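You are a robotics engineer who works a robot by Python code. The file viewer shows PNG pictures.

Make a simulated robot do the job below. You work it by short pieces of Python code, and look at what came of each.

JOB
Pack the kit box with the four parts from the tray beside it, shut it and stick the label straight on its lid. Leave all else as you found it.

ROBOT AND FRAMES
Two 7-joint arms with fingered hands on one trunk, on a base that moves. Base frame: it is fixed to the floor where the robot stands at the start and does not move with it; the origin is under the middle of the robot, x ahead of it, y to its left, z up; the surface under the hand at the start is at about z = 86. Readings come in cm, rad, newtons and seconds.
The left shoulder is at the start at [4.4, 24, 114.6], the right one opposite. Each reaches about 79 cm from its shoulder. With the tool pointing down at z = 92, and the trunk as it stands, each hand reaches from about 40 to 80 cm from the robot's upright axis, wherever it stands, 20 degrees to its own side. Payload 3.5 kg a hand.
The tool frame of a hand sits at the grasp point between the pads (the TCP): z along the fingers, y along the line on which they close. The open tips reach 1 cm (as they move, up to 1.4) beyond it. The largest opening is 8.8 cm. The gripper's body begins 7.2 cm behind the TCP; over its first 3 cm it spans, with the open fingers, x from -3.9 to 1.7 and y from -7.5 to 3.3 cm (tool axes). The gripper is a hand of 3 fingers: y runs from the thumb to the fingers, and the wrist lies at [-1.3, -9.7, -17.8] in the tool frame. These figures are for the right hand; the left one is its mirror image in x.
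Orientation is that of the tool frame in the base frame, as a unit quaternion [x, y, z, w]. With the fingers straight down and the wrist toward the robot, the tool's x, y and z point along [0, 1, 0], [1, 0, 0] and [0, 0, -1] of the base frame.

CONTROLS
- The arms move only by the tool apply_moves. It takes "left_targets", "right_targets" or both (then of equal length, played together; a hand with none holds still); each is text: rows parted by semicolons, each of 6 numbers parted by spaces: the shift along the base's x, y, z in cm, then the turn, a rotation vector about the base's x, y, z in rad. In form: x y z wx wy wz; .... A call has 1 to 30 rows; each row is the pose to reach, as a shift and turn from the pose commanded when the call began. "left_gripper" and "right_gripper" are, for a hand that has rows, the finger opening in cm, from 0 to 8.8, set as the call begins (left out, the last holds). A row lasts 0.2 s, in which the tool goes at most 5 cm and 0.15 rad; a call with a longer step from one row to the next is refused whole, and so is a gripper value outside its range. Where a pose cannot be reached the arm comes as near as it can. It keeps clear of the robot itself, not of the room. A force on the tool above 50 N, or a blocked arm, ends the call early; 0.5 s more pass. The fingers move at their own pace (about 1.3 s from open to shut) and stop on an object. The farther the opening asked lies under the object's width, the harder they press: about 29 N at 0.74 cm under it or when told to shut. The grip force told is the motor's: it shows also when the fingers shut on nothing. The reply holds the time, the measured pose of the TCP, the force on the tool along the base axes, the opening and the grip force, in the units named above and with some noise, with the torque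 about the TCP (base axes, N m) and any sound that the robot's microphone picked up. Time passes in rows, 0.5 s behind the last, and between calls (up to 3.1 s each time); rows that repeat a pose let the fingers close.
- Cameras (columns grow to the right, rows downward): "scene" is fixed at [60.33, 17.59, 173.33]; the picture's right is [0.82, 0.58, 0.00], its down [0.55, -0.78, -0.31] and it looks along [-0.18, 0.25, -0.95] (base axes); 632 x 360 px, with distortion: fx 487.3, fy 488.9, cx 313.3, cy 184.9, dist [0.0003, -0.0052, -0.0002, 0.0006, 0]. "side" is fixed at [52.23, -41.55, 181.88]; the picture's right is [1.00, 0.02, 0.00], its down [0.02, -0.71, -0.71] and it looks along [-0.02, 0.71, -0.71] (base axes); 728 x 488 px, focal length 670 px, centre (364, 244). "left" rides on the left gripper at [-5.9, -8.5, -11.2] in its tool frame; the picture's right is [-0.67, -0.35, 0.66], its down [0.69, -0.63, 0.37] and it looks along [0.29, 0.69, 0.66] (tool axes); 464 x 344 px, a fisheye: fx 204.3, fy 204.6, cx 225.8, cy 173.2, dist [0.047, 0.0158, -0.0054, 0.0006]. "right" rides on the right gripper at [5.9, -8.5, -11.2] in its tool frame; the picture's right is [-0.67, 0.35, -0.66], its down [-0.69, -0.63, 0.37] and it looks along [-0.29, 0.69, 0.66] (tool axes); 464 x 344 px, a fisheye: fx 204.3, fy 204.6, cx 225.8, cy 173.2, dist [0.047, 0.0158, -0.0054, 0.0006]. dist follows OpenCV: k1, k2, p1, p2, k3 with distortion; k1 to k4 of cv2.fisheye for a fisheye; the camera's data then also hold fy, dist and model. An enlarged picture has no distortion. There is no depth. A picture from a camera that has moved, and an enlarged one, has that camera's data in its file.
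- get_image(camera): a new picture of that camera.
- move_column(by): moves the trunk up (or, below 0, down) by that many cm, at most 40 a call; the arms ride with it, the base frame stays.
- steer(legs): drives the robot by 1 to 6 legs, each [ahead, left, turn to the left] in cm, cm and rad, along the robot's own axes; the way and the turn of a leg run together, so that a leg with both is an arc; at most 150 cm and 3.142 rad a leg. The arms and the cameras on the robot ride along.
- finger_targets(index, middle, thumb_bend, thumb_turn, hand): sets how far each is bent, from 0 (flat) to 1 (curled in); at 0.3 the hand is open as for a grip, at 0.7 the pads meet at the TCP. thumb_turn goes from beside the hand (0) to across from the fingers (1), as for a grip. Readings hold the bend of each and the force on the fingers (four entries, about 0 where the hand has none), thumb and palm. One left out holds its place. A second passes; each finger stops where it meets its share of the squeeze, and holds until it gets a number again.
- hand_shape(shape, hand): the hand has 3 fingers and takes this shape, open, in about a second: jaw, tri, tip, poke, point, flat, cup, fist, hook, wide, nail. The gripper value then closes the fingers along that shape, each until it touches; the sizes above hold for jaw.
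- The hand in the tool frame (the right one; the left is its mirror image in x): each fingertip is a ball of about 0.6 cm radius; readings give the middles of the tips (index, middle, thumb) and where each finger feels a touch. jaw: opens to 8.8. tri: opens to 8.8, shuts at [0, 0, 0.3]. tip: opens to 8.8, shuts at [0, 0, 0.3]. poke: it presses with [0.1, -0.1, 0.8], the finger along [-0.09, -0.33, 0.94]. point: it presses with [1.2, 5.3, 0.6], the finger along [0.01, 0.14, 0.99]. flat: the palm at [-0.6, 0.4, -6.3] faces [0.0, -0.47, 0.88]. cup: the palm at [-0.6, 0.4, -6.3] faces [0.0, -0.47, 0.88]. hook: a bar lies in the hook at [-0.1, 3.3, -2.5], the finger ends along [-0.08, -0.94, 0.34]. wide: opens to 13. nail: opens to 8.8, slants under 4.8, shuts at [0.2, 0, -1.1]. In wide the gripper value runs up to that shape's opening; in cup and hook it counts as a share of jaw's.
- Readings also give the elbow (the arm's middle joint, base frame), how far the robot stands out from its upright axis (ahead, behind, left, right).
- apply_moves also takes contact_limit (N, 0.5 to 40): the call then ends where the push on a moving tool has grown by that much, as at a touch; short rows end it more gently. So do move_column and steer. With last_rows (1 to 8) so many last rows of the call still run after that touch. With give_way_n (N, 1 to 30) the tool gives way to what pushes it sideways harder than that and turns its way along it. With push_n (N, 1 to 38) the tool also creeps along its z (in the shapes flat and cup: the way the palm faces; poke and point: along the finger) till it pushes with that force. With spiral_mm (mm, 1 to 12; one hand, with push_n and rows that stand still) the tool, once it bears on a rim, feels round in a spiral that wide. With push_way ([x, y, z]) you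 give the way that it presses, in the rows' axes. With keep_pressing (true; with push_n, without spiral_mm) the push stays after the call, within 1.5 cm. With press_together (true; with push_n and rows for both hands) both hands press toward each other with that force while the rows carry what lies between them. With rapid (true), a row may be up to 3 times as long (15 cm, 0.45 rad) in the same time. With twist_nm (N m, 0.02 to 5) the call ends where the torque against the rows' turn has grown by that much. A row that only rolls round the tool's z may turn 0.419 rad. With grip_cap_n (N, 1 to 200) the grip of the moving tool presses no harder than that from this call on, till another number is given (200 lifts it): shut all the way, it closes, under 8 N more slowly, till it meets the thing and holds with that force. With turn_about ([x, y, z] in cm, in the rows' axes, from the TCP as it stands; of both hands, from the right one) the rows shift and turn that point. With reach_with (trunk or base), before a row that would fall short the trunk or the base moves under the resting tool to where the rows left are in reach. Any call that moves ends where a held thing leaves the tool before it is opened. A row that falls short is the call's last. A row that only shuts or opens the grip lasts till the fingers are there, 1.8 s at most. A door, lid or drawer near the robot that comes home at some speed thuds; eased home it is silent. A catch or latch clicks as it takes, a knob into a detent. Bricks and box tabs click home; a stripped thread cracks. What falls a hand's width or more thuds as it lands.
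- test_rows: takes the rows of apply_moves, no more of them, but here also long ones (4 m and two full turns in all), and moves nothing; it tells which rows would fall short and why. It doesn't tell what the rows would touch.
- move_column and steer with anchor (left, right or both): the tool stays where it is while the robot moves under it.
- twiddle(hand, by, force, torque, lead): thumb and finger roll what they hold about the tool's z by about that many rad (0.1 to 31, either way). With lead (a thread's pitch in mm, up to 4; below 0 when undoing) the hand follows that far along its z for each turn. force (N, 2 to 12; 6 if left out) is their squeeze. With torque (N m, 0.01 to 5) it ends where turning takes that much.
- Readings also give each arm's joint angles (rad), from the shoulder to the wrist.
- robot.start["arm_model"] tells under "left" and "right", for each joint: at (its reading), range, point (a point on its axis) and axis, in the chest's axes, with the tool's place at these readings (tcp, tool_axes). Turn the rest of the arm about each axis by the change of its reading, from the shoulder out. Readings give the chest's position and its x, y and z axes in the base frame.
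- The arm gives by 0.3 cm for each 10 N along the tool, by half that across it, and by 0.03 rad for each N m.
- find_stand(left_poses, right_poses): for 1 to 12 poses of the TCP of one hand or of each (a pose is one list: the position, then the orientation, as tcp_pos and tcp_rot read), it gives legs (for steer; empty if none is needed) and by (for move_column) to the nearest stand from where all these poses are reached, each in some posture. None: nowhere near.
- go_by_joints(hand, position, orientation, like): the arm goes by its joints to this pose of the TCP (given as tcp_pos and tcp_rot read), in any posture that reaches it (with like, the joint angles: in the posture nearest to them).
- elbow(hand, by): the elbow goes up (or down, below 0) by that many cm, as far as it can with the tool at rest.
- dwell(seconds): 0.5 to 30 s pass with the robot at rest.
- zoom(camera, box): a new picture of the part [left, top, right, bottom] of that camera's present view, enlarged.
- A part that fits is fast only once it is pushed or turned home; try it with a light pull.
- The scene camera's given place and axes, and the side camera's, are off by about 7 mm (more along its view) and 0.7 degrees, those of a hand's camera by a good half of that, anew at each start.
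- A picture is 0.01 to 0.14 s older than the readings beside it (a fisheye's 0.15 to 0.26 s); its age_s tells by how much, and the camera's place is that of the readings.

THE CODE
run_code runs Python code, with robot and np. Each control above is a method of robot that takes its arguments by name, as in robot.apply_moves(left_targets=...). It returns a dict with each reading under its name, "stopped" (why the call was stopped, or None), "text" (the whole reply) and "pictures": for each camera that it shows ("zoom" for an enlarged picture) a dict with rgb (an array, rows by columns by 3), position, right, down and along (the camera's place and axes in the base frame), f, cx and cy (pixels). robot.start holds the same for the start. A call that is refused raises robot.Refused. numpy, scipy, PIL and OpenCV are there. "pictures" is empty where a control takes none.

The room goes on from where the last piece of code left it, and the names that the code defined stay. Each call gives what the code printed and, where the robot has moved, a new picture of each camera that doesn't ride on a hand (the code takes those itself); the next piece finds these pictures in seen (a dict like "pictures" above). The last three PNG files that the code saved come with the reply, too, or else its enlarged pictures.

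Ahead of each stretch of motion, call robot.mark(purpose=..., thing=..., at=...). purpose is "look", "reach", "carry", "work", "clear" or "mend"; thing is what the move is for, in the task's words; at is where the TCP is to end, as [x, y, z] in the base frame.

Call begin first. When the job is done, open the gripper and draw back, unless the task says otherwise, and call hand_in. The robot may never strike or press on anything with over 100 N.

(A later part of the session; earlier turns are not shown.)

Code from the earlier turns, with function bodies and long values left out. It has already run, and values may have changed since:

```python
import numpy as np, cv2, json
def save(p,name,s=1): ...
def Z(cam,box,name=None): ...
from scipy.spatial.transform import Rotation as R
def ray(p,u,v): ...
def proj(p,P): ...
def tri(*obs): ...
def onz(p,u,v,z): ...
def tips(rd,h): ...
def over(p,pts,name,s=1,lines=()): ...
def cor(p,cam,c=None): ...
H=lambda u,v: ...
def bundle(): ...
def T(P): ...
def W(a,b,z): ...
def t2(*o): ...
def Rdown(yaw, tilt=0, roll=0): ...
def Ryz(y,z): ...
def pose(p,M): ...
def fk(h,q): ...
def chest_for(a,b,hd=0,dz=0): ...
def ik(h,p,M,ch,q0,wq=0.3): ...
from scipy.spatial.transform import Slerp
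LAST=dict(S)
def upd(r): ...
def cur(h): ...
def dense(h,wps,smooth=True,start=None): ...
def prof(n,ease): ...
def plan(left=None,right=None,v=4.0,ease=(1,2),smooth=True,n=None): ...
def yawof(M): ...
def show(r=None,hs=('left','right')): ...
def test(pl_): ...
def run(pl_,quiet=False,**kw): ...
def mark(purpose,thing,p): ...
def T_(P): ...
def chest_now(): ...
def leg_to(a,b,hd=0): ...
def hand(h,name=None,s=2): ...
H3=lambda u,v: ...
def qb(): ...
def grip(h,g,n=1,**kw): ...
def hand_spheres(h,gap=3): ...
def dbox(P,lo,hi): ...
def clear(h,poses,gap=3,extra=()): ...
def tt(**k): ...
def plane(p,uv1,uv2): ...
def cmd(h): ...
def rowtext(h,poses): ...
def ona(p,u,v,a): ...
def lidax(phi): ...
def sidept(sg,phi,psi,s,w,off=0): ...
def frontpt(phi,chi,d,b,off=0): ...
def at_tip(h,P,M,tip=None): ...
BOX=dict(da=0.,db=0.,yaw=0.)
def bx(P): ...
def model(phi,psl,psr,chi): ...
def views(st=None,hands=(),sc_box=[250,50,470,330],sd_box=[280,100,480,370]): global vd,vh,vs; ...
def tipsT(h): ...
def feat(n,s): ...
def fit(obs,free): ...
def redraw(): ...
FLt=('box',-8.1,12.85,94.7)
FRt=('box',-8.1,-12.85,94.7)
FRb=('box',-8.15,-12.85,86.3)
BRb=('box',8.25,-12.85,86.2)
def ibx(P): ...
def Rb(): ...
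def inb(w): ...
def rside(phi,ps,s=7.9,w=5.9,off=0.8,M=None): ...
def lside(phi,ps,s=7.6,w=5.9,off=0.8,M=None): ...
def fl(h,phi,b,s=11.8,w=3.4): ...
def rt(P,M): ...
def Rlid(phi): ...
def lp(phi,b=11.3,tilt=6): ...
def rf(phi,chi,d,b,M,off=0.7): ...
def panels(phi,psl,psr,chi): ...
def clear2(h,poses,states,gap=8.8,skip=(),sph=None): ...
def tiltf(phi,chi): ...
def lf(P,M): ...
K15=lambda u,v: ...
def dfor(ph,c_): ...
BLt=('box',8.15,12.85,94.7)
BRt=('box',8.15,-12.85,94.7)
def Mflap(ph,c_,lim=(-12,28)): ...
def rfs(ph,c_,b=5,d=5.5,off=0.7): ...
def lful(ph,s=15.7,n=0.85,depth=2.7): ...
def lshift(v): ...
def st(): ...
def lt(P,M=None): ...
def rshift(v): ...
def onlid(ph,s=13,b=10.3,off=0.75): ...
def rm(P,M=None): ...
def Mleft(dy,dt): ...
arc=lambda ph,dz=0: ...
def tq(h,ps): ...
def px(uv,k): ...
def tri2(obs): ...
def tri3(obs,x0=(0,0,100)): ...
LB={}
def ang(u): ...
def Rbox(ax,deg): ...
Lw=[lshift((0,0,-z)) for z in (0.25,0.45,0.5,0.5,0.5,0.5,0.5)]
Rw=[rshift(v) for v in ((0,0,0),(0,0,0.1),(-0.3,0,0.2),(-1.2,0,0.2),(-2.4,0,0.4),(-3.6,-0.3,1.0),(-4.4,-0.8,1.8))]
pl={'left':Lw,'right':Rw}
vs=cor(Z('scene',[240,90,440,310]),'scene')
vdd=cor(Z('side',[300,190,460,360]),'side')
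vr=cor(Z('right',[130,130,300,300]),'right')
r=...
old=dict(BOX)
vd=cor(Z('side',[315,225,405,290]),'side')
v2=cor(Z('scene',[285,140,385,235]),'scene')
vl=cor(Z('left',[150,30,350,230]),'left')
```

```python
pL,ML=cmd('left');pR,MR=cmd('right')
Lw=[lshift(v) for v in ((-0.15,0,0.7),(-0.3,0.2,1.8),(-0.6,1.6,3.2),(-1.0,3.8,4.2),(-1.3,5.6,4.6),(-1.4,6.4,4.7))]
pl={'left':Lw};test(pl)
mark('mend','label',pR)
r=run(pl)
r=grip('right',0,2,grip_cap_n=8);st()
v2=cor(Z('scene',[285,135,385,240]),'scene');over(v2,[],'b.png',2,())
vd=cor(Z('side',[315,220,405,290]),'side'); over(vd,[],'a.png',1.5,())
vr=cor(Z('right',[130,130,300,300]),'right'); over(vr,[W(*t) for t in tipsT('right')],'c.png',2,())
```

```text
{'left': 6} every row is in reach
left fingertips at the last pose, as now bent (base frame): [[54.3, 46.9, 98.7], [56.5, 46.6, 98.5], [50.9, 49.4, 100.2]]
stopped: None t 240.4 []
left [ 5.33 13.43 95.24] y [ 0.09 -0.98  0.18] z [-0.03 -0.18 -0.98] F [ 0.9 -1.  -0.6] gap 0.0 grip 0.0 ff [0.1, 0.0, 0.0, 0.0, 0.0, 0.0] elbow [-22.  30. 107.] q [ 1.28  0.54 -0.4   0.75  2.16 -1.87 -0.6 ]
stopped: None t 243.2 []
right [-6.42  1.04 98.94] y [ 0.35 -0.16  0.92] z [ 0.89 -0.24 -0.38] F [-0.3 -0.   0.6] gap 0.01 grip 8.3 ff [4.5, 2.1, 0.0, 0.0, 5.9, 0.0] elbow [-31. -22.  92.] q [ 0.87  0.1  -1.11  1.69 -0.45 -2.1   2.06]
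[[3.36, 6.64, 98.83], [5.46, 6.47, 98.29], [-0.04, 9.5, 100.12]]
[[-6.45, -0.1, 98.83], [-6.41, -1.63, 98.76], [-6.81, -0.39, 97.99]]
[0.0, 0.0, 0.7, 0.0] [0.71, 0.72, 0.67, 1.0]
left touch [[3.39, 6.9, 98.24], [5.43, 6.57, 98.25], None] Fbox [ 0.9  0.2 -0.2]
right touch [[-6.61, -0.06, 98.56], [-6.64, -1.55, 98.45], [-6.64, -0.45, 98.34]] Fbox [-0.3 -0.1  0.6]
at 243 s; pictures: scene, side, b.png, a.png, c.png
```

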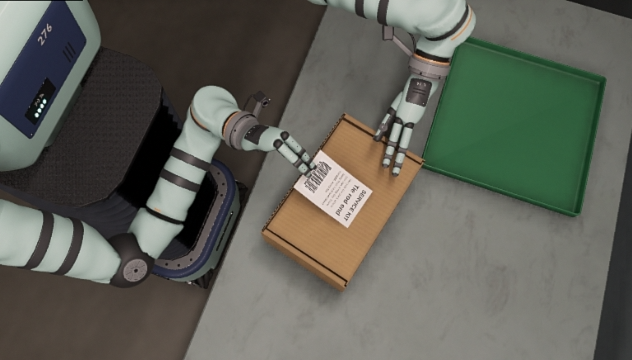

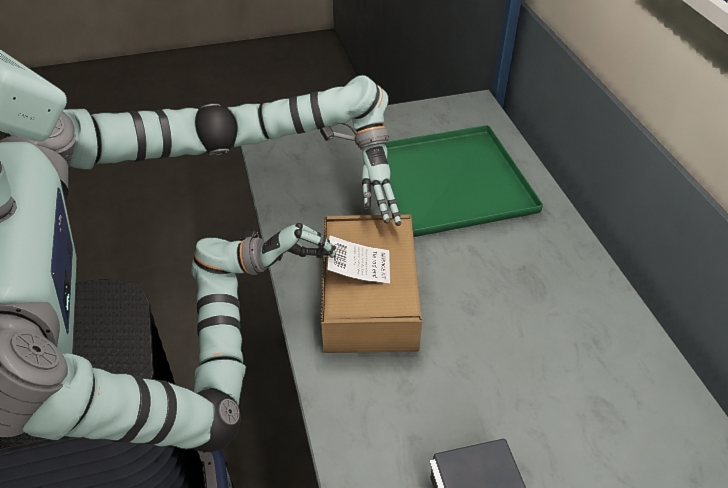

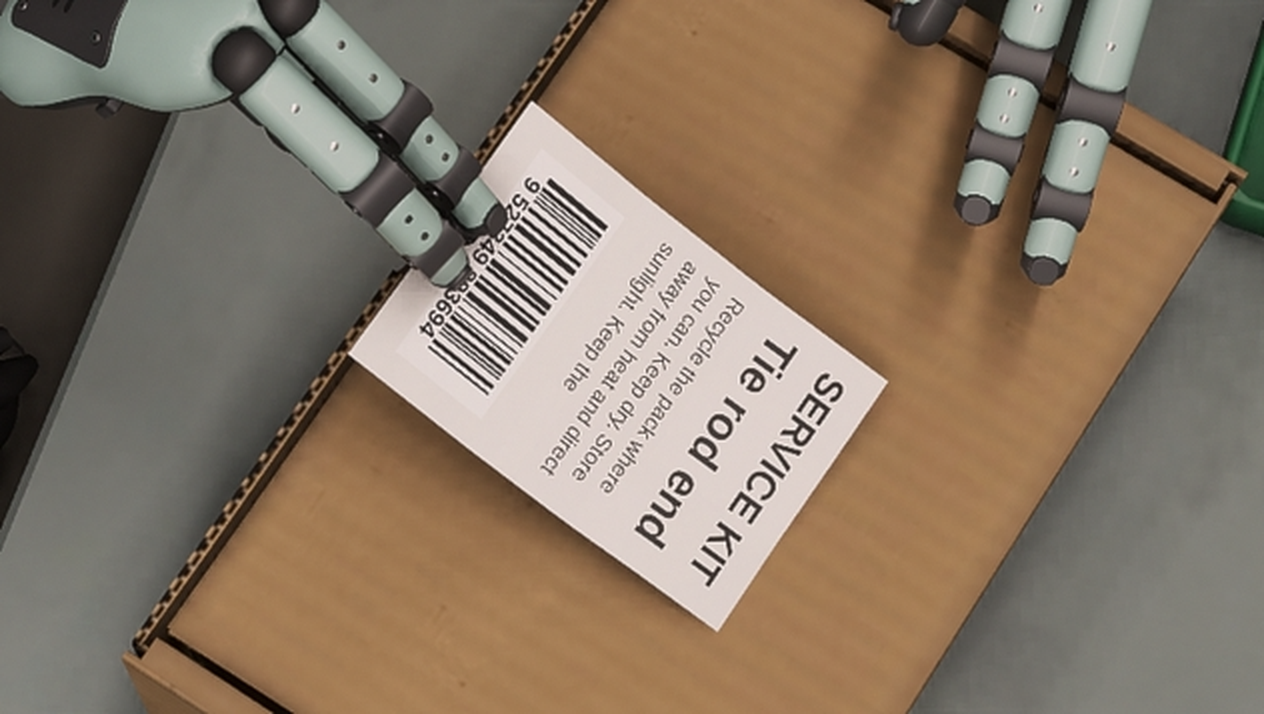

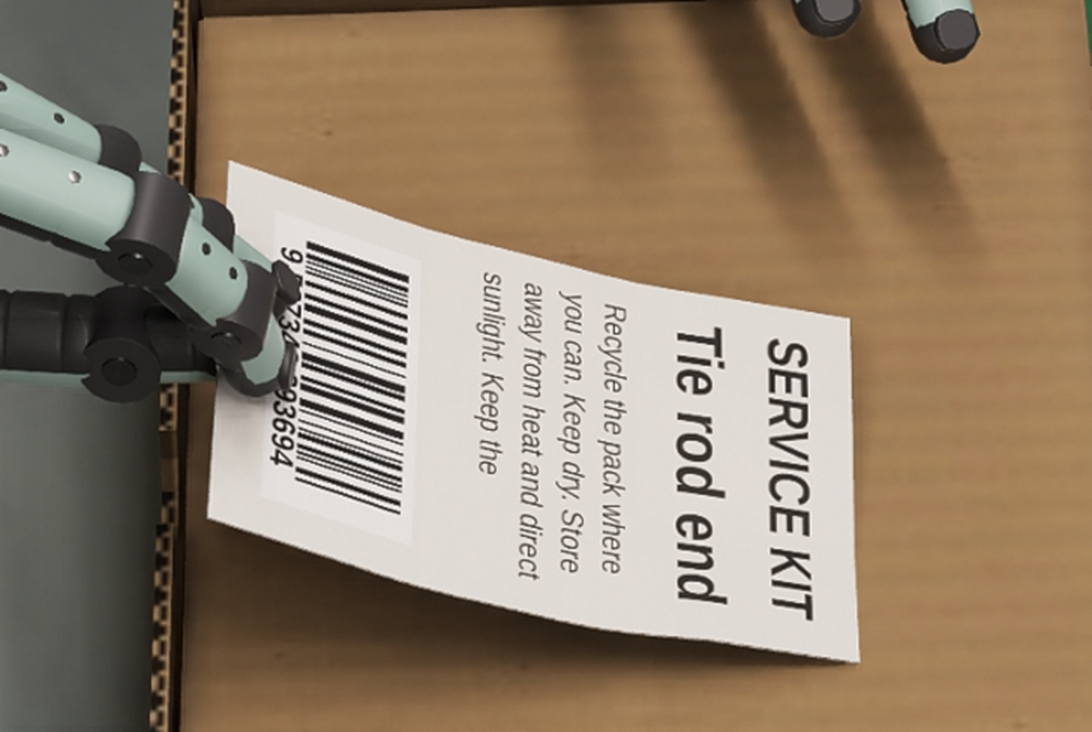

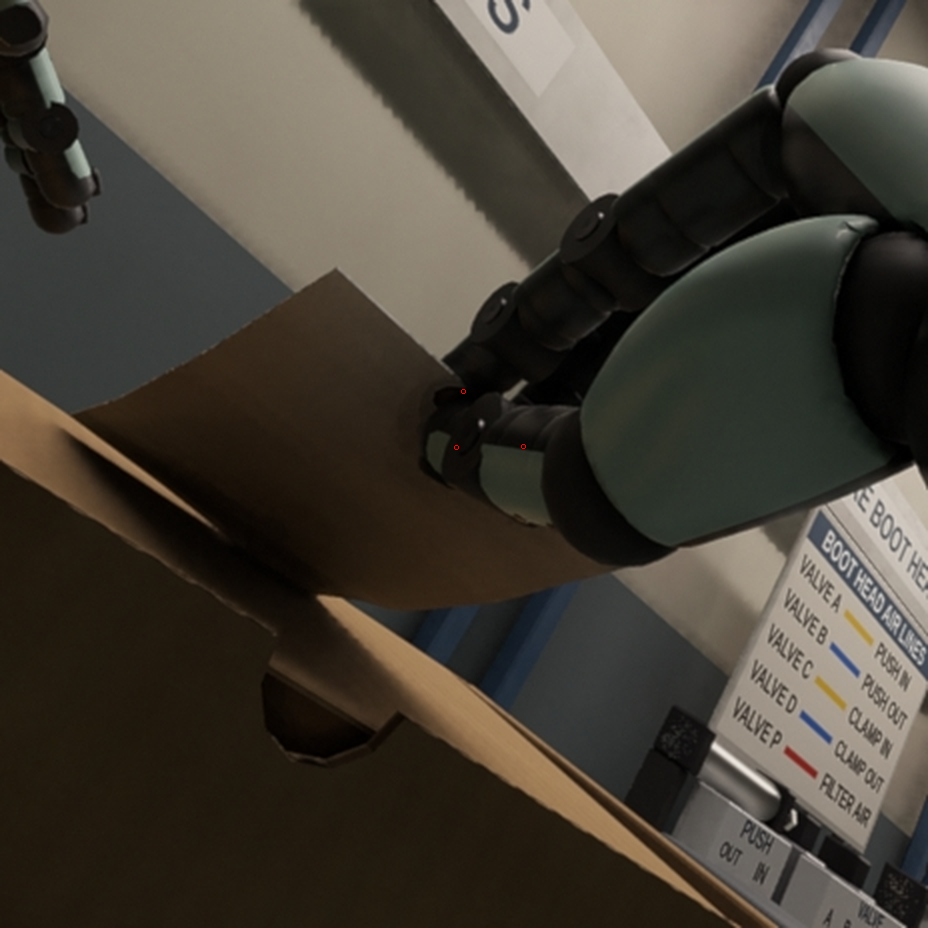

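```python
for n,s,d in (('NL',(533,100),(230,160)),('NR',(348,353),(207,518)),('FL',(888,382),(849,319)),('FR',(718,632),(859,663))):
    X,res=tri3([(v2,2,s),(vd,1.5,d)]);LB[n]=X;print(n,ibx(X).round(2),res)
for a,b in(('NL','NR'),('FL','FR')): print(a,b,np.round(ang(ibx(LB[a])-ibx(LB[b])),2))
Rb_=Rb();pR,MR=cmd('right');print(ibx(pR))
def square(u,ydeg=0.0):
    u=u/np.linalg.norm(u);want=Rb_@np.array([-np.sin(np.radians(ydeg)),np.cos(np.radians(ydeg)),0])
    ax=np.cross(u,want);return R.from_rotvec(ax/np.linalg.norm(ax)*np.arcsin(np.linalg.norm(ax))).as_matrix()
Rc=square(LB['NL']-LB['NR']);print(np.degrees(Rb_.T@R.from_matrix(Rc).as_rotvec()).round(2))
M2=Rbox('y',-7.5)@Rc@MR
bn=(Rb_.T@Rc@((LB['NL']+LB['NR'])/2-pR));print(bn)
hov=bx(np.array([-2.7,-bn[1],102.3]))
Mh=Slerp([0,1],R.from_matrix([MR,M2]))([0.6]).as_matrix()[0]
pl=plan(right=[(bx(np.array([-6.2,-0.3,100.6])),Mh),(bx(np.array([-5.0,-0.1,102.6])),M2),(hov,M2)],v=1.5,ease=(1,2));test(pl)
mark('mend','label',hov)
r=run(pl);st()
v2=cor(Z('scene',[295,135,395,245]),'scene');over(v2,[],'b.png',2,())
vd=cor(Z('side',[325,215,415,290]),'side'); over(vd,[],'a.png',1.5,())
vr=cor(Z('right',[80,150,260,320]),'right'); over(vr,[],'c.png',2,())
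```

```text
NL [-6.92  3.07 99.09] [-0.1 -0.1  0.1  0. ]
NR [-7.19 -4.48 98.41] [-0. -0.  0.  0.]
FL [ 3.6   3.05 95.01] [-0.5 -0.5  0.4  0.1]
FR [ 3.44 -4.49 94.6 ] [-0.5 -0.5  0.4  0.1]
NL NR [-2.03  5.12  7.59]
FL FR [-1.24  3.1   7.55]
[-6.73755096 -0.4145567  98.8451008 ]
[-5.13  0.    2.02]
[-0.3080303  -0.31312771 -0.07103033]
{'right': 7} every row is in reach
right fingertips at the last pose, as now bent (base frame): [[48.9, 40.5, 102.2], [49.0, 39.0, 102.2], [48.7, 40.0, 101.4]]
stopped: None t 245.0 []
right [ -2.3    0.98 102.42] y [ 0.25 -0.05  0.97] z [ 0.94 -0.25 -0.25] F [-0.4  0.5  0.1] gap 0.01 grip 8.5 ff [4.6, 2.0, 0.0, 0.1, 5.8, 0.1] elbow [-28. -24.  95.] q [ 1.01  0.18 -1.13  1.62 -0.46 -2.    2.04]
[[3.37, 6.63, 98.82], [5.46, 6.48, 98.28], [-0.03, 9.49, 100.11]]
[[-2.44, 0.84, 102.3], [-2.36, -0.68, 102.37], [-2.67, 0.48, 101.44]]
[0.0, 0.0, 0.7, 0.0] [0.71, 0.72, 0.67, 1.0]
left touch [[3.4, 6.9, 98.23], [5.44, 6.56, 98.24], None] Fbox [-0.1  0.3  0.3]
right touch [[-2.59, 0.87, 102.0], [-2.54, -0.6, 101.98], [-2.57, 0.49, 101.87]] Fbox [-0.5  0.4  0.1]
at 245 s; pictures: scene, side, b.png, a.png, c.png
```

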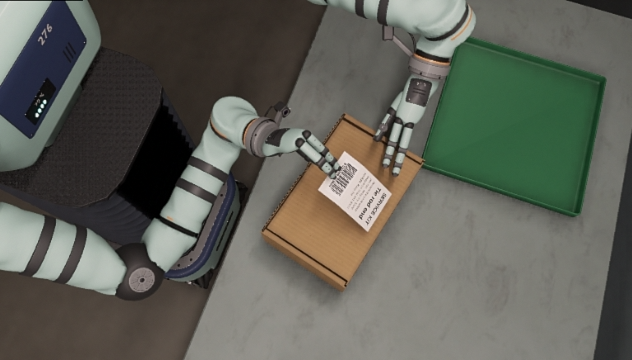

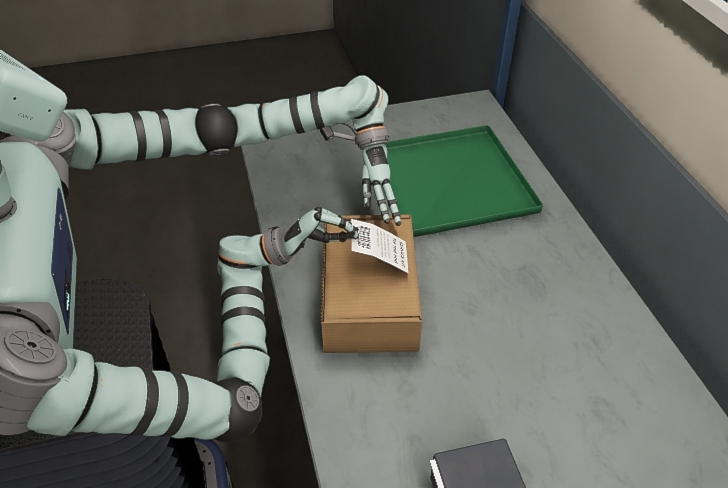

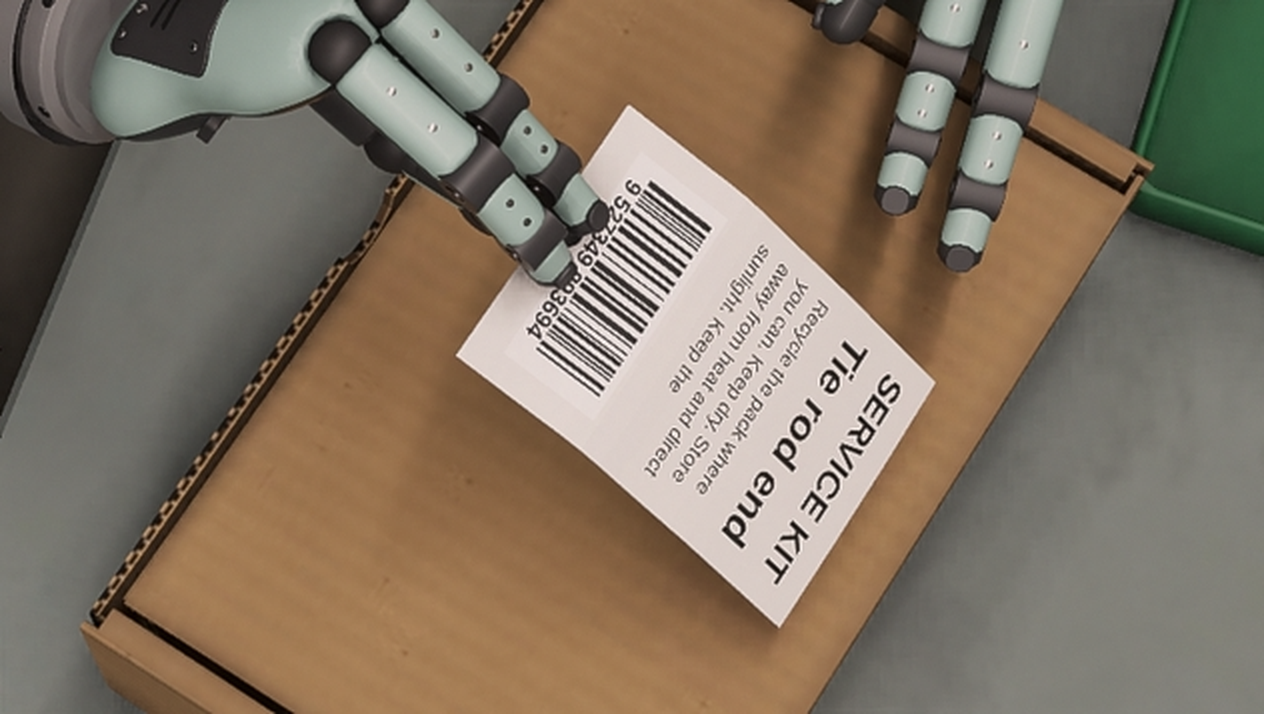

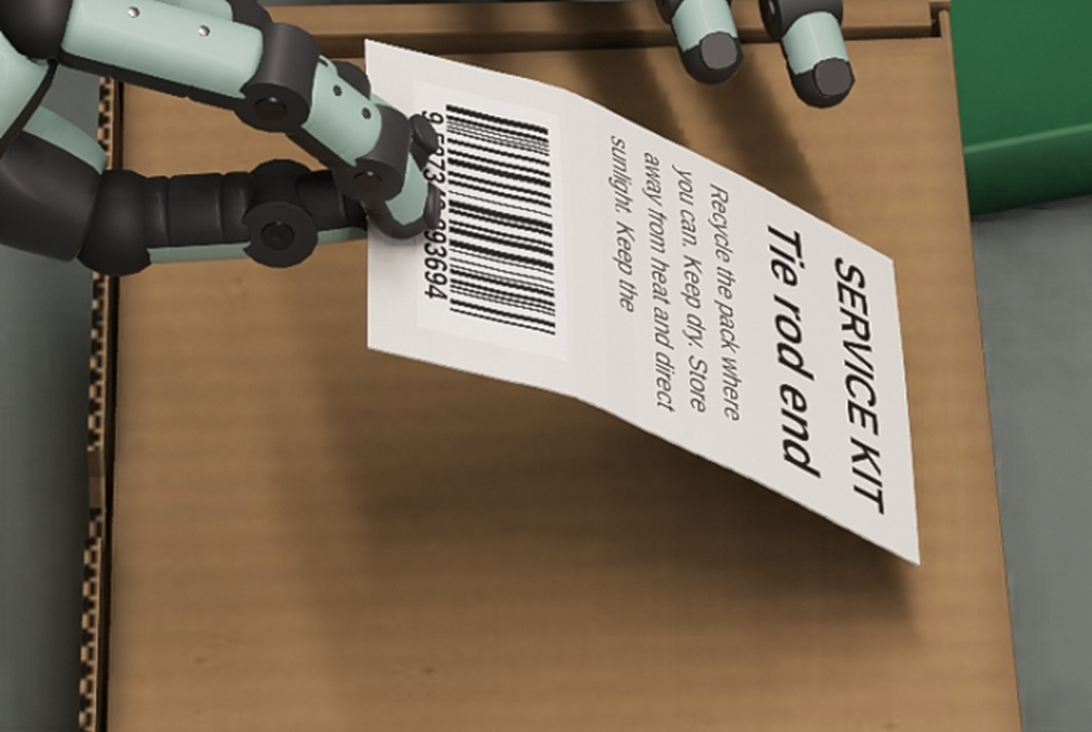

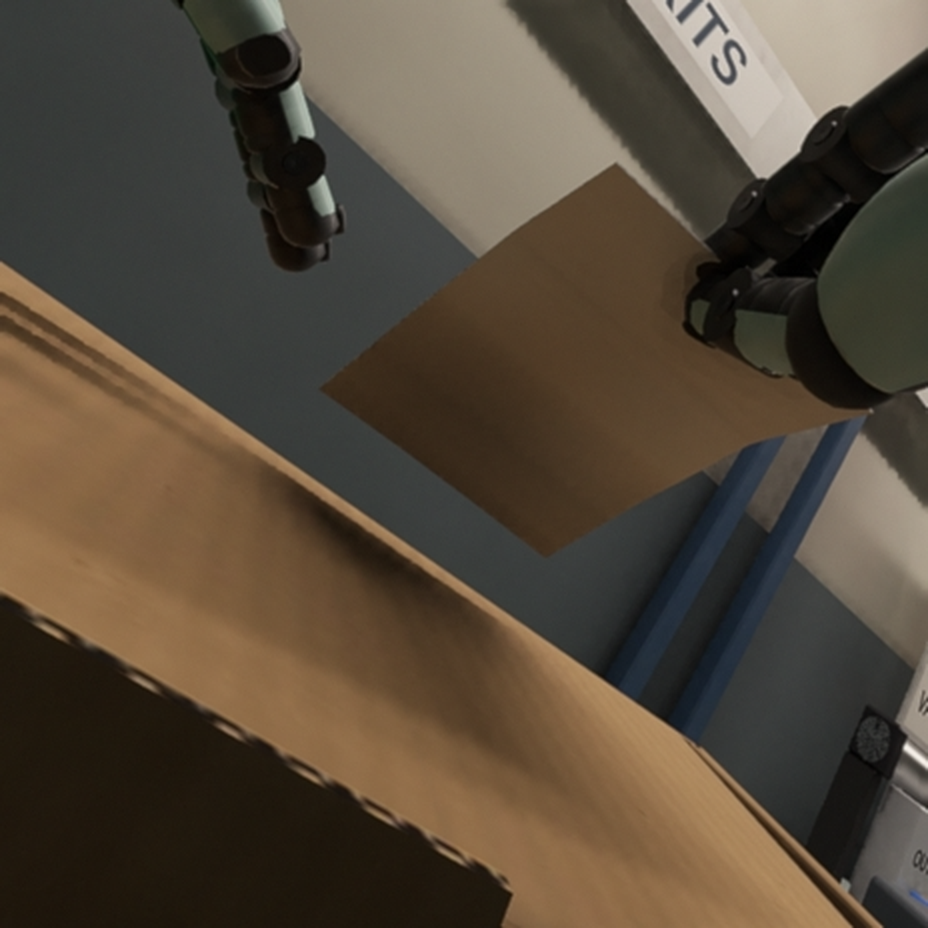

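```python
for n,s,d in (('NL',(629,105),(365,39)),('NR',(456,355),(368,347)),('FL',(936,382),(892,260)),('FR',(780,628),(919,565))):
    X,res=tri3([(v2,2,s),(vd,1.5,d)]);LB[n]=X;print(n,ibx(X).round(2),res)
for a,b in(('NL','NR'),('FL','FR')): print(a,b,np.round(ang(ibx(LB[a])-ibx(LB[b])),2))
pR,MR=cmd('right');print(ibx(pR))
for nm,p,k,uvs,z in (('back edge scene',v2,2,[(1136,199),(808,712)],94.75),('back edge side',vd,1.5,[(950,45),(1021,730)],94.75),('front wall inner scene',v2,2,[(541,0),(112,603)],94.65),('front wall inner side',vd,1.5,[(112,75),(92,730)],94.65)):
    P=[ibx(T_(onz(p,*px(uv,k),z))) for uv in uvs];d=P[0]-P[1];print(nm,np.round(P,2).tolist(),np.degrees(np.arctan2(d[1],d[0])).round(2))
```

```text
NL [ -3.04   3.91 102.14] [-0.4 -0.4  0.3  0.1]
NR [ -3.04  -3.64 102.04] [ 0.1  0.1 -0.1 -0. ]
FL [ 6.58  4.   96.27] [-0.2 -0.2  0.2  0. ]
FR [ 6.59 -3.6  96.26] [-0.4 -0.4  0.3  0. ]
NL NR [-0.    0.76  7.55]
FL FR [0.07 0.08 7.6 ]
[ -2.6998634    0.29837958 102.31790926]
back edge scene [[8.39, 11.75, 94.75], [8.29, -4.69, 94.75]] 89.66
back edge side [[8.21, 11.37, 94.75], [8.26, -6.18, 94.75]] 90.16
front wall inner scene [[-7.79, 7.89, 94.65], [-7.87, -12.01, 94.65]] 89.75
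front wall inner side [[-8.05, 11.02, 94.65], [-8.03, -5.73, 94.65]] 90.07
at 245 s; pictures: scene, side
```

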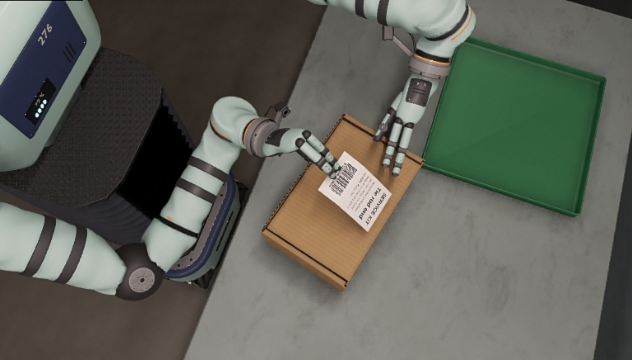

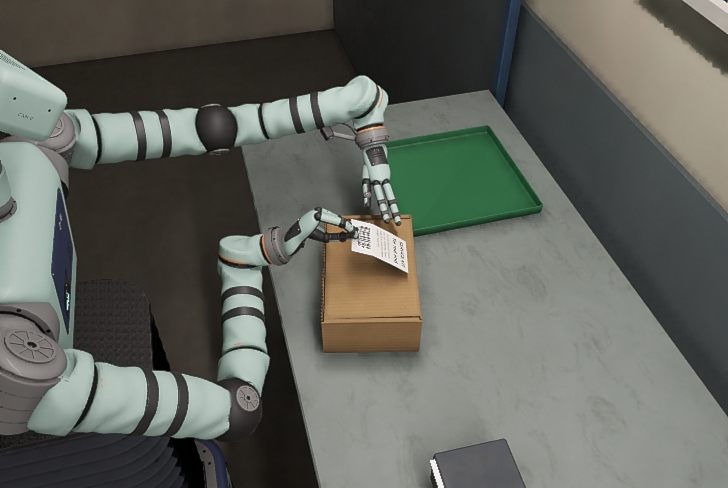

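```python
b0=0.298-0.19
steps=[(-3.05,101.8,0),(-3.3,101.0,0),(-3.45,100.5,0),(-3.75,99.9,0),(-4.15,99.0,1),(-4.35,98.1,3),(-4.47,97.4,5.5),(-4.5,97.0,7.5)]
ps=[(bx(np.array([a,b0,z])),Rbox('y',t)@MR) for a,z,t in steps]
test({'right':ps})
mark('carry','label',ps[-1][0])
r=run({'right':ps});st()
v2=cor(Z('scene',[290,140,390,250]),'scene');over(v2,[],'b.png',2,())
vd=cor(Z('side',[320,220,415,295]),'side'); over(vd,[],'a.png',1.5,())
```

```text
{'right': 8} every row is in reach
right fingertips at the last pose, as now bent (base frame): [[47.1, 40.2, 96.9], [47.2, 38.7, 96.9], [46.8, 39.8, 96.0]]
stopped: None t 247.0 []
right [-4.21  1.13 97.08] y [ 0.37 -0.08  0.92] z [ 0.89 -0.24 -0.38] F [-0.1 -0.7 -0.2] gap 0.01 grip 8.2 ff [4.4, 2.1, 0.0, 0.0, 5.9, 0.0] elbow [-30. -23.  93.] q [ 0.91  0.14 -1.14  1.62 -0.42 -2.02  2.05]
[[3.45, 6.66, 98.78], [5.53, 6.5, 98.24], [0.04, 9.52, 100.07]]
[[-4.34, 0.52, 96.94], [-4.25, -1.0, 96.99], [-4.69, 0.16, 96.11]]
[0.0, 0.0, 0.7, 0.0] [0.71, 0.72, 0.67, 1.0]
left touch [[3.48, 6.93, 98.19], [5.51, 6.59, 98.2], None] Fbox [ 1.5 -0.2  0.7]
right touch [[-4.48, 0.55, 96.64], [-4.48, -0.78, 96.64], [-4.53, 0.12, 96.56]] Fbox [ 0.1 -0.7 -0.2]
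at 247 s; pictures: scene, side, b.png, a.png
```

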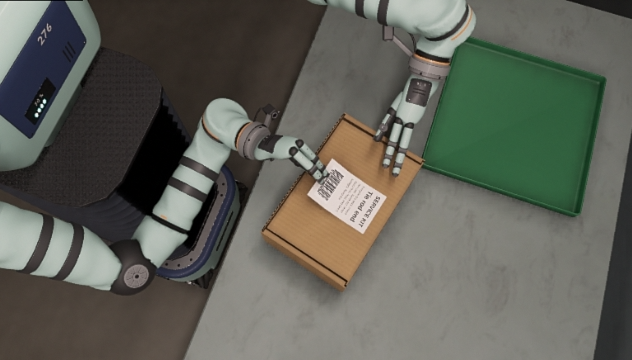

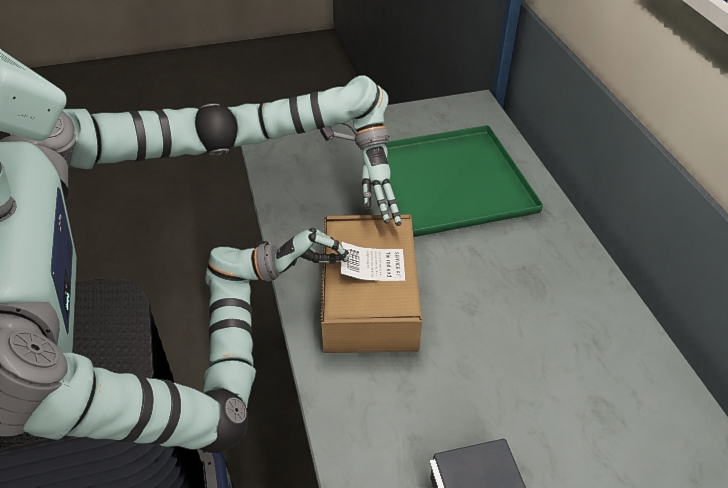

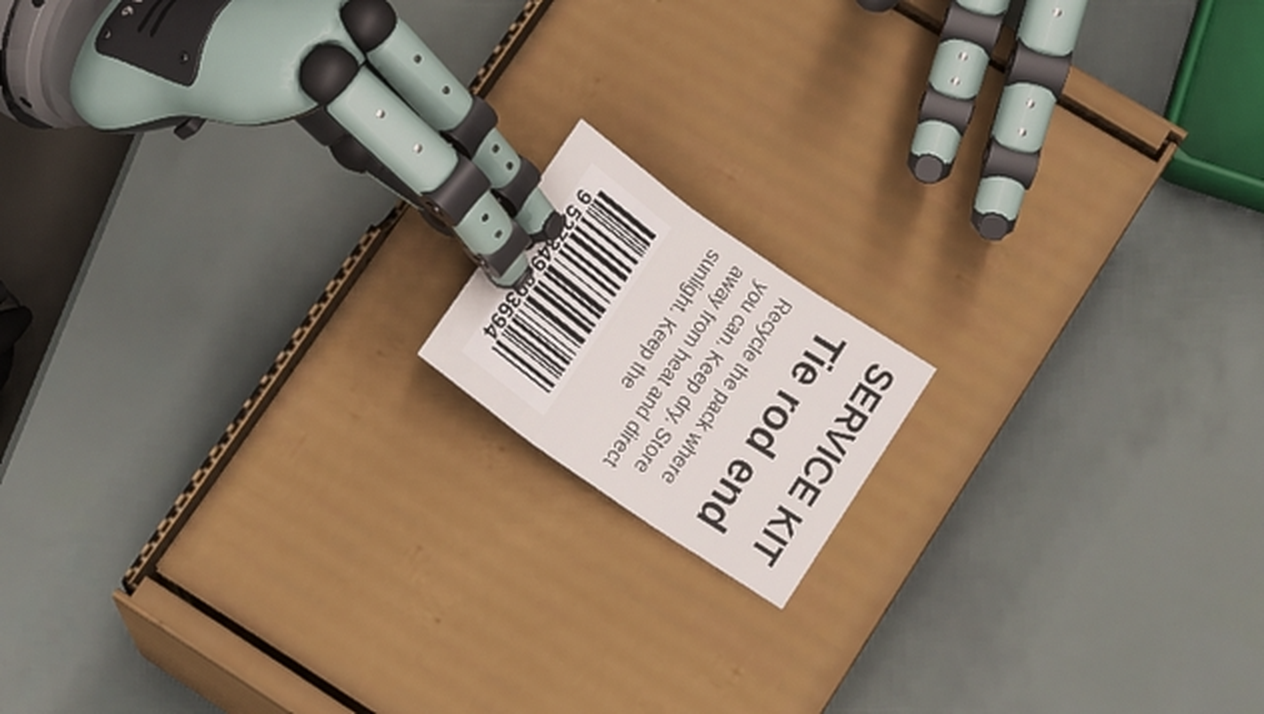

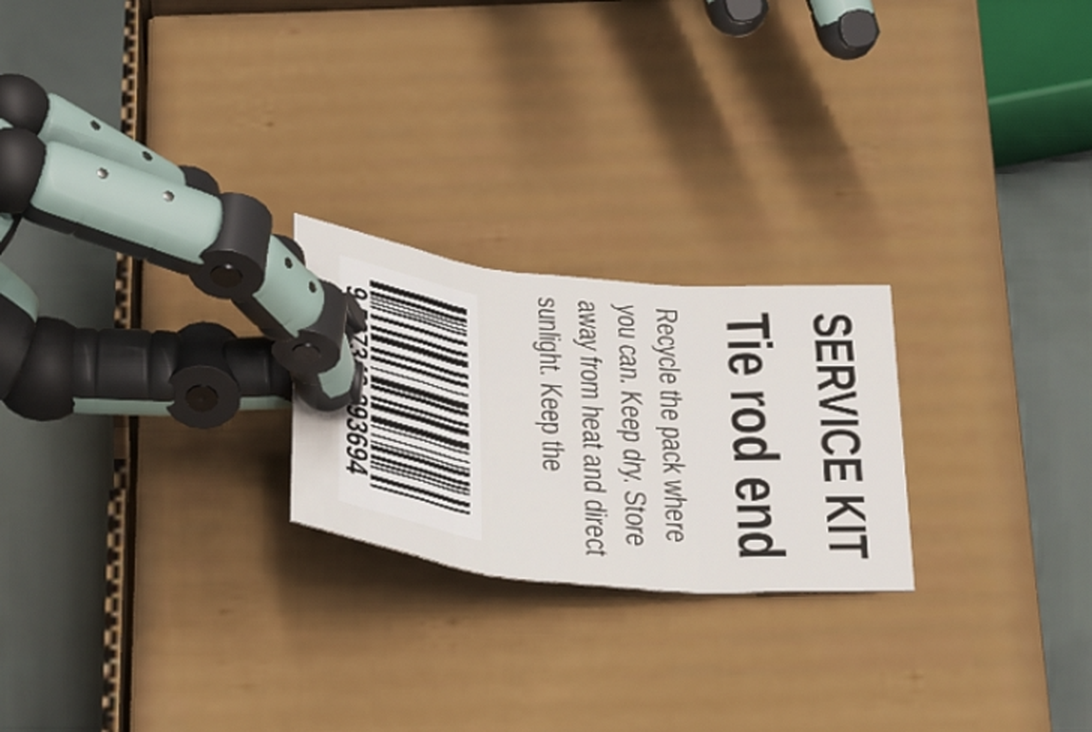

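```python
for n,s,d in (('NL',(582,119),(294,213)),('NR',(418,353),(290,521)),('FL',(937,369),(890,285)),('FR',(782,609),(914,589))):
    X,res=tri3([(v2,2,s),(vd,1.5,d)]);LB[n]=X;print(n,ibx(X).round(2),res)
A_=[ang(ibx(LB[a])-ibx(LB[b])) for a,b in(('NL','NR'),('FL','FR'))];print(np.round(A_,2))
assert abs(A_[1][0])<1.2
pL,ML=cmd('left');p0,M0=cur('left');TL=(np.array(tipsT('left'))-p0)@M0;FTm2=TL[1].copy();print(TL.round(2))
MP=Rdown(-85,8,3)
way=[lt((5.0,2.0,97.6),MP),lt((4.9,0.0,96.4),MP),lt((4.9,-0.2,95.6),MP)]
print([ibx(way[-1][0]+MP@t_).round(2).tolist() for t_ in TL])
pl=plan(left=way,v=2.4,ease=(1,2));pl['left']+=[lt((4.9,-0.2,z),MP) for z in (95.1,94.7,94.35,94.1)];test(pl)
mark('work','label',pl['left'][-1][0])
r=run(pl);st()
r=grip('right',1.8,2);st()
v2=cor(Z('scene',[290,140,390,250]),'scene');over(v2,[],'b.png',2,())
vd=cor(Z('side',[320,220,415,295]),'side'); over(vd,[],'a.png',1.5,())
vr=cor(Z('right',[130,130,300,300]),'right'); over(vr,[W(*t) for t in tipsT('right')],'c.png',2,())
```

```text
NL [-4.89  3.63 96.85] [-0.3 -0.3  0.2  0.1]
NR [-4.93 -3.9  96.75] [-0.1 -0.1  0.1  0. ]
FL [ 6.13  3.63 94.71] [-0.2 -0.2  0.2  0. ]
FR [ 6.1  -3.95 94.73] [-0.2 -0.2  0.1  0. ]
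[[-0.3   0.75  7.54]
 [-0.18 -0.19  7.58]]
[[-1.05  8.27 -2.15]
 [ 0.9   8.99 -1.56]
 [-3.41  4.73 -3.98]]
[[2.78, -0.11, 95.98], [4.9, -0.2, 95.6], [-0.77, 2.62, 97.18]]
{'left': 9} every row is in reach
left fingertips at the last pose, as now bent (base frame): [[54.2, 39.8, 94.4], [56.3, 39.8, 94.1], [50.6, 42.4, 95.7]]
stopped: None t 249.3 []
left [ 3.2   7.26 91.67] y [ 0.09 -0.98  0.15] z [ 0.06 -0.15 -0.99] F [-0.2  1.4  6.7] gap 0.0 grip 0.1 ff [2.9, 4.3, 0.0, 0.0, 0.0, 0.0] elbow [-24.  29. 103.] q [ 1.13  0.48 -0.44  1.07  1.94 -1.63 -0.55]
[[2.68, 0.04, 95.01], [4.84, -0.24, 95.01], [-0.87, 2.78, 96.15]]
[[-4.36, 0.55, 96.9], [-4.19, -0.85, 96.94], [-4.68, 0.13, 96.15]]
[0.0, 0.0, 0.7, 0.0] [0.71, 0.72, 0.67, 1.0]
left touch [[2.81, 0.14, 94.54], [4.89, -0.16, 94.61], None] Fbox [-0.6  1.3  6.7]
right touch [[-4.53, 0.53, 96.6], [-4.4, -0.78, 96.59], [-4.57, -0.02, 96.56]] Fbox [ 0.3 -0.4 -0.2]
stopped: None t 251.0 []
right [-4.23  1.15 97.08] y [ 0.37 -0.08  0.93] z [ 0.89 -0.24 -0.38] F [0.1 1.2 0.6] gap 2.24 grip 0.1 ff [0.1, 0.0, 0.1, 0.0, 1.1, 0.0] elbow [-30. -23.  93.] q [ 0.91  0.14 -1.14  1.61 -0.42 -2.01  2.06]
[[2.65, -0.11, 94.86], [4.77, -0.49, 94.9], [-0.86, 2.47, 96.0]]
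[[-3.58, 0.61, 98.31], [-3.69, -0.9, 98.3], [-5.05, 0.08, 94.95]]
[0.0, 0.0, 0.7, 0.0] [0.62, 0.63, 0.56, 1.0]
left touch [[2.77, -0.15, 94.5], [4.73, -0.36, 94.55], None] Fbox [-0.2 -0.7  5.5]
right touch [None, None, [-5.12, 0.22, 94.74]] Fbox [-0.2  1.2  0.6]
at 251 s; pictures: scene, side, b.png, a.png, c.png
```

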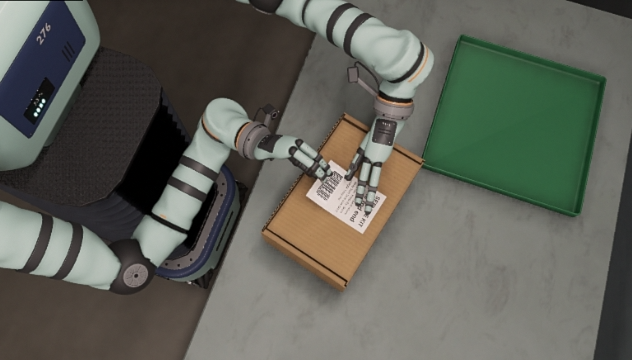

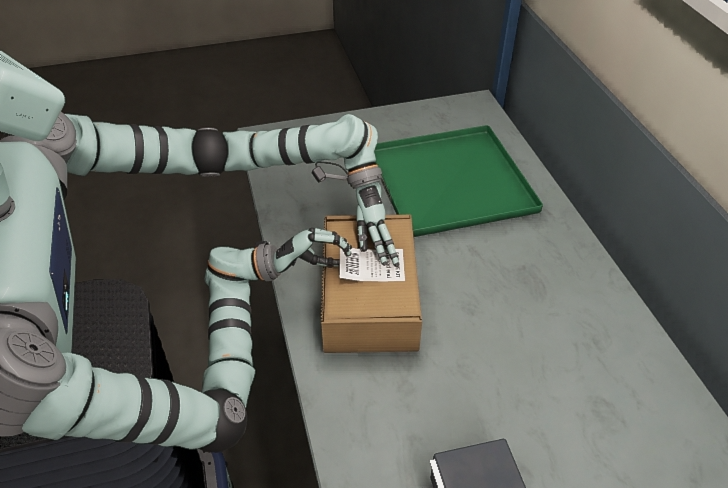

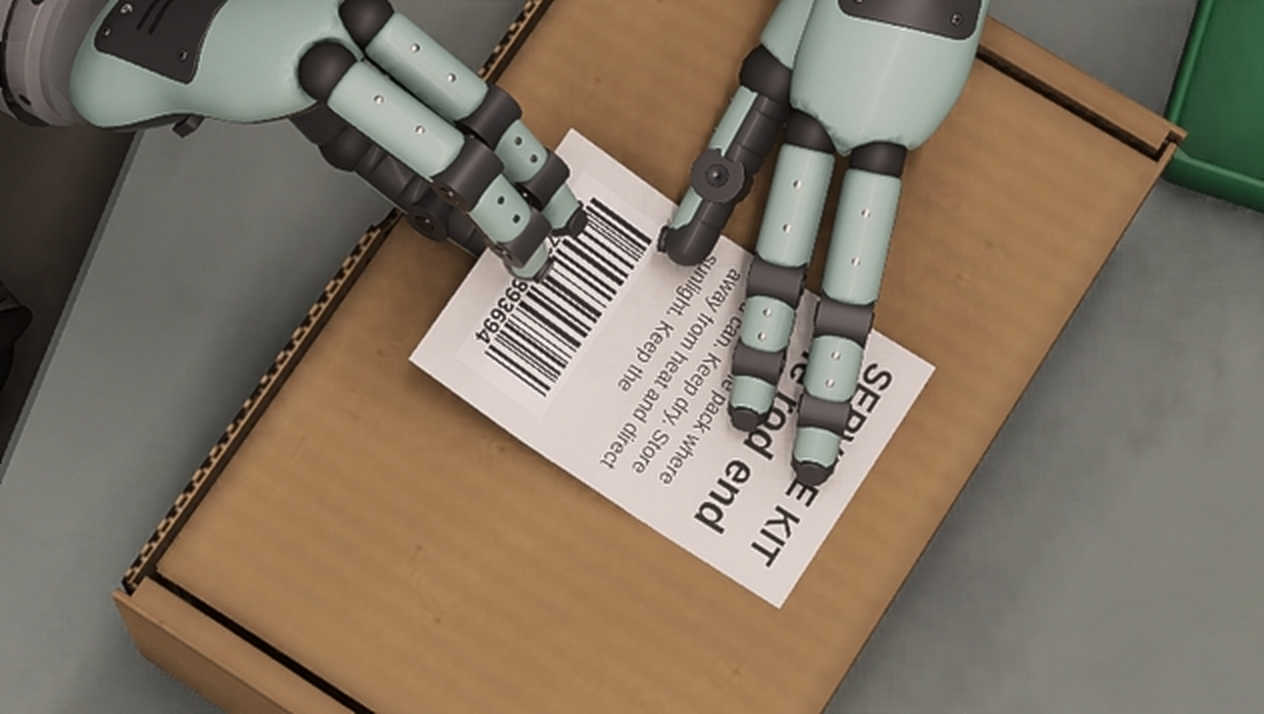

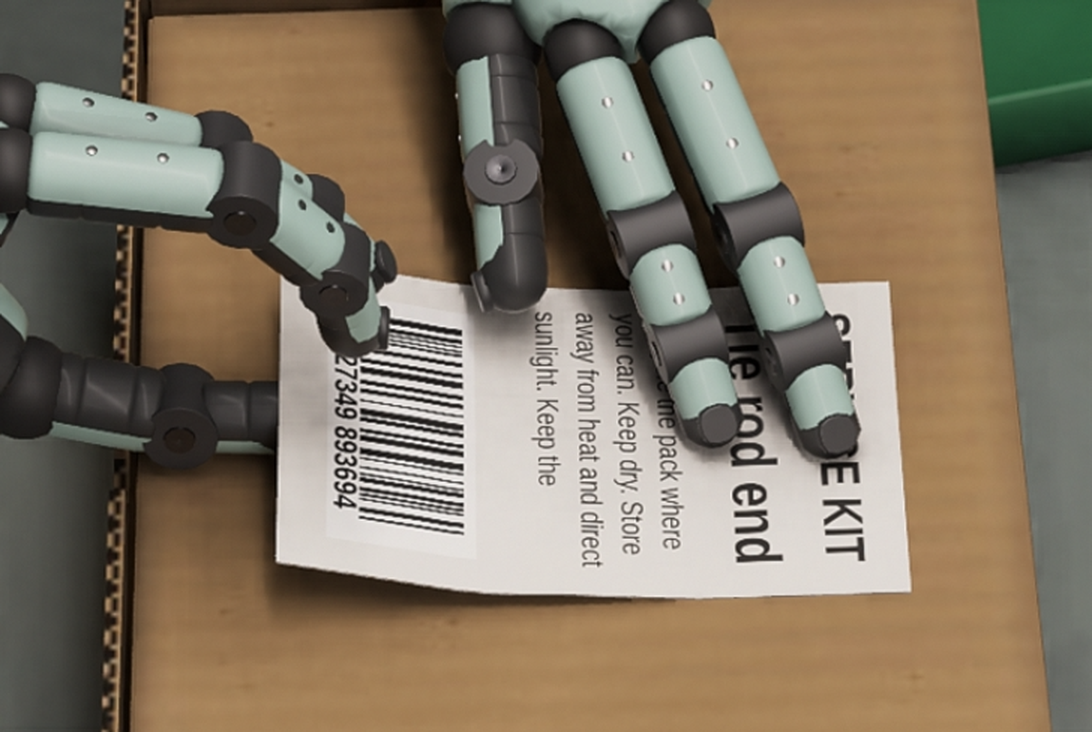

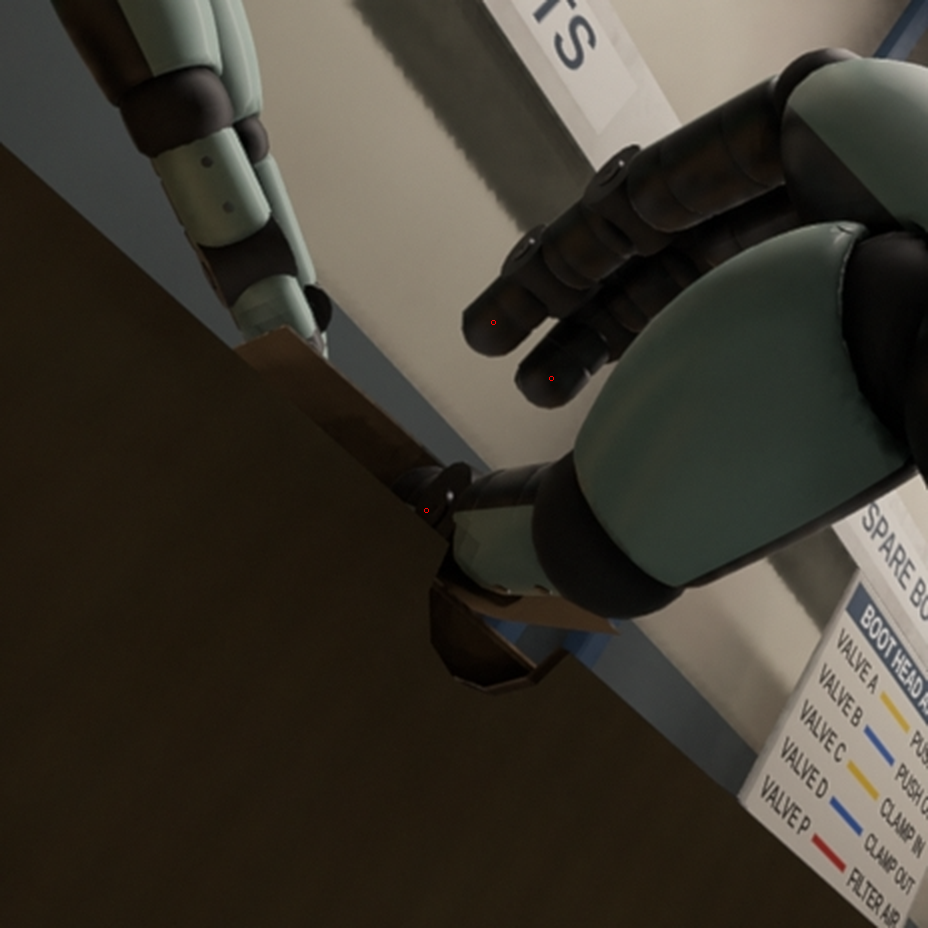

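```python
pL,ML=cmd('left');pR,MR=cmd('right')
Lw=[lshift((0,0,-z)) for z in (0.25,0.35,0.35,0.35,0.35)]
Rw=[rshift(v) for v in ((0,0,0.2),(-0.3,0,0.35),(-0.8,0,0.4),(-1.3,0,0.4),(-1.7,0,0.45))]
pl={'left':Lw,'right':Rw};test(pl)
mark('clear','label',Rw[-1][0])
r=run(pl);st()
v2=cor(Z('scene',[290,140,390,250]),'scene');over(v2,[],'b.png',2,())
vd=cor(Z('side',[320,220,415,295]),'side'); over(vd,[],'a.png',1.5,())
vl=cor(Z('left',[150,30,350,230]),'left'); over(vl,[],'c.png',2,())
```

```text
{'left': 5, 'right': 5} every row is in reach
left fingertips at the last pose, as now bent (base frame): [[54.2, 39.9, 94.2], [56.3, 39.7, 94.1], [50.6, 42.4, 95.4]]
right fingertips at the last pose, as now bent (base frame): [[46.1, 40.2, 98.6], [46.0, 38.7, 98.6], [44.7, 39.6, 95.3]]
stopped: None t 253.5 []
left [ 3.13  6.92 91.55] y [ 0.08 -0.98  0.17] z [ 0.07 -0.17 -0.98] F [ 0.7  0.1 12.1] gap 0.04 grip 0.1 ff [2.8, 8.8, 0.0, 0.0, 0.0, 0.0] elbow [-24.  29. 103.] q [ 1.12  0.48 -0.44  1.07  1.94 -1.62 -0.56]
right [-5.82  1.51 97.45] y [ 0.37 -0.08  0.93] z [ 0.89 -0.24 -0.38] F [-0.2 -0.1  0.8] gap 1.8 grip 0.1 ff [0.0, 0.0, 0.0, 0.0, 0.0, 0.1] elbow [-31. -23.  93.] q [ 0.88  0.13 -1.15  1.65 -0.44 -2.04  2.03]
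[[2.61, -0.09, 94.87], [4.7, -0.37, 94.91], [-0.93, 2.51, 96.09]]
[[-5.21, 0.56, 98.68], [-5.32, -0.95, 98.67], [-6.45, 0.04, 95.88]]
[0.0, 0.0, 0.7, 0.0] [0.62, 0.63, 0.62, 1.0]
left touch [[2.69, -0.06, 94.49], [4.77, -0.45, 94.52], None] Fbox [ 0.6  0.3 12.1]
right touch [None, None, [-6.75, 0.17, 95.11]] Fbox [-0.2 -0.2  0.8]
at 253 s; pictures: scene, side, b.png, a.png, c.png
```

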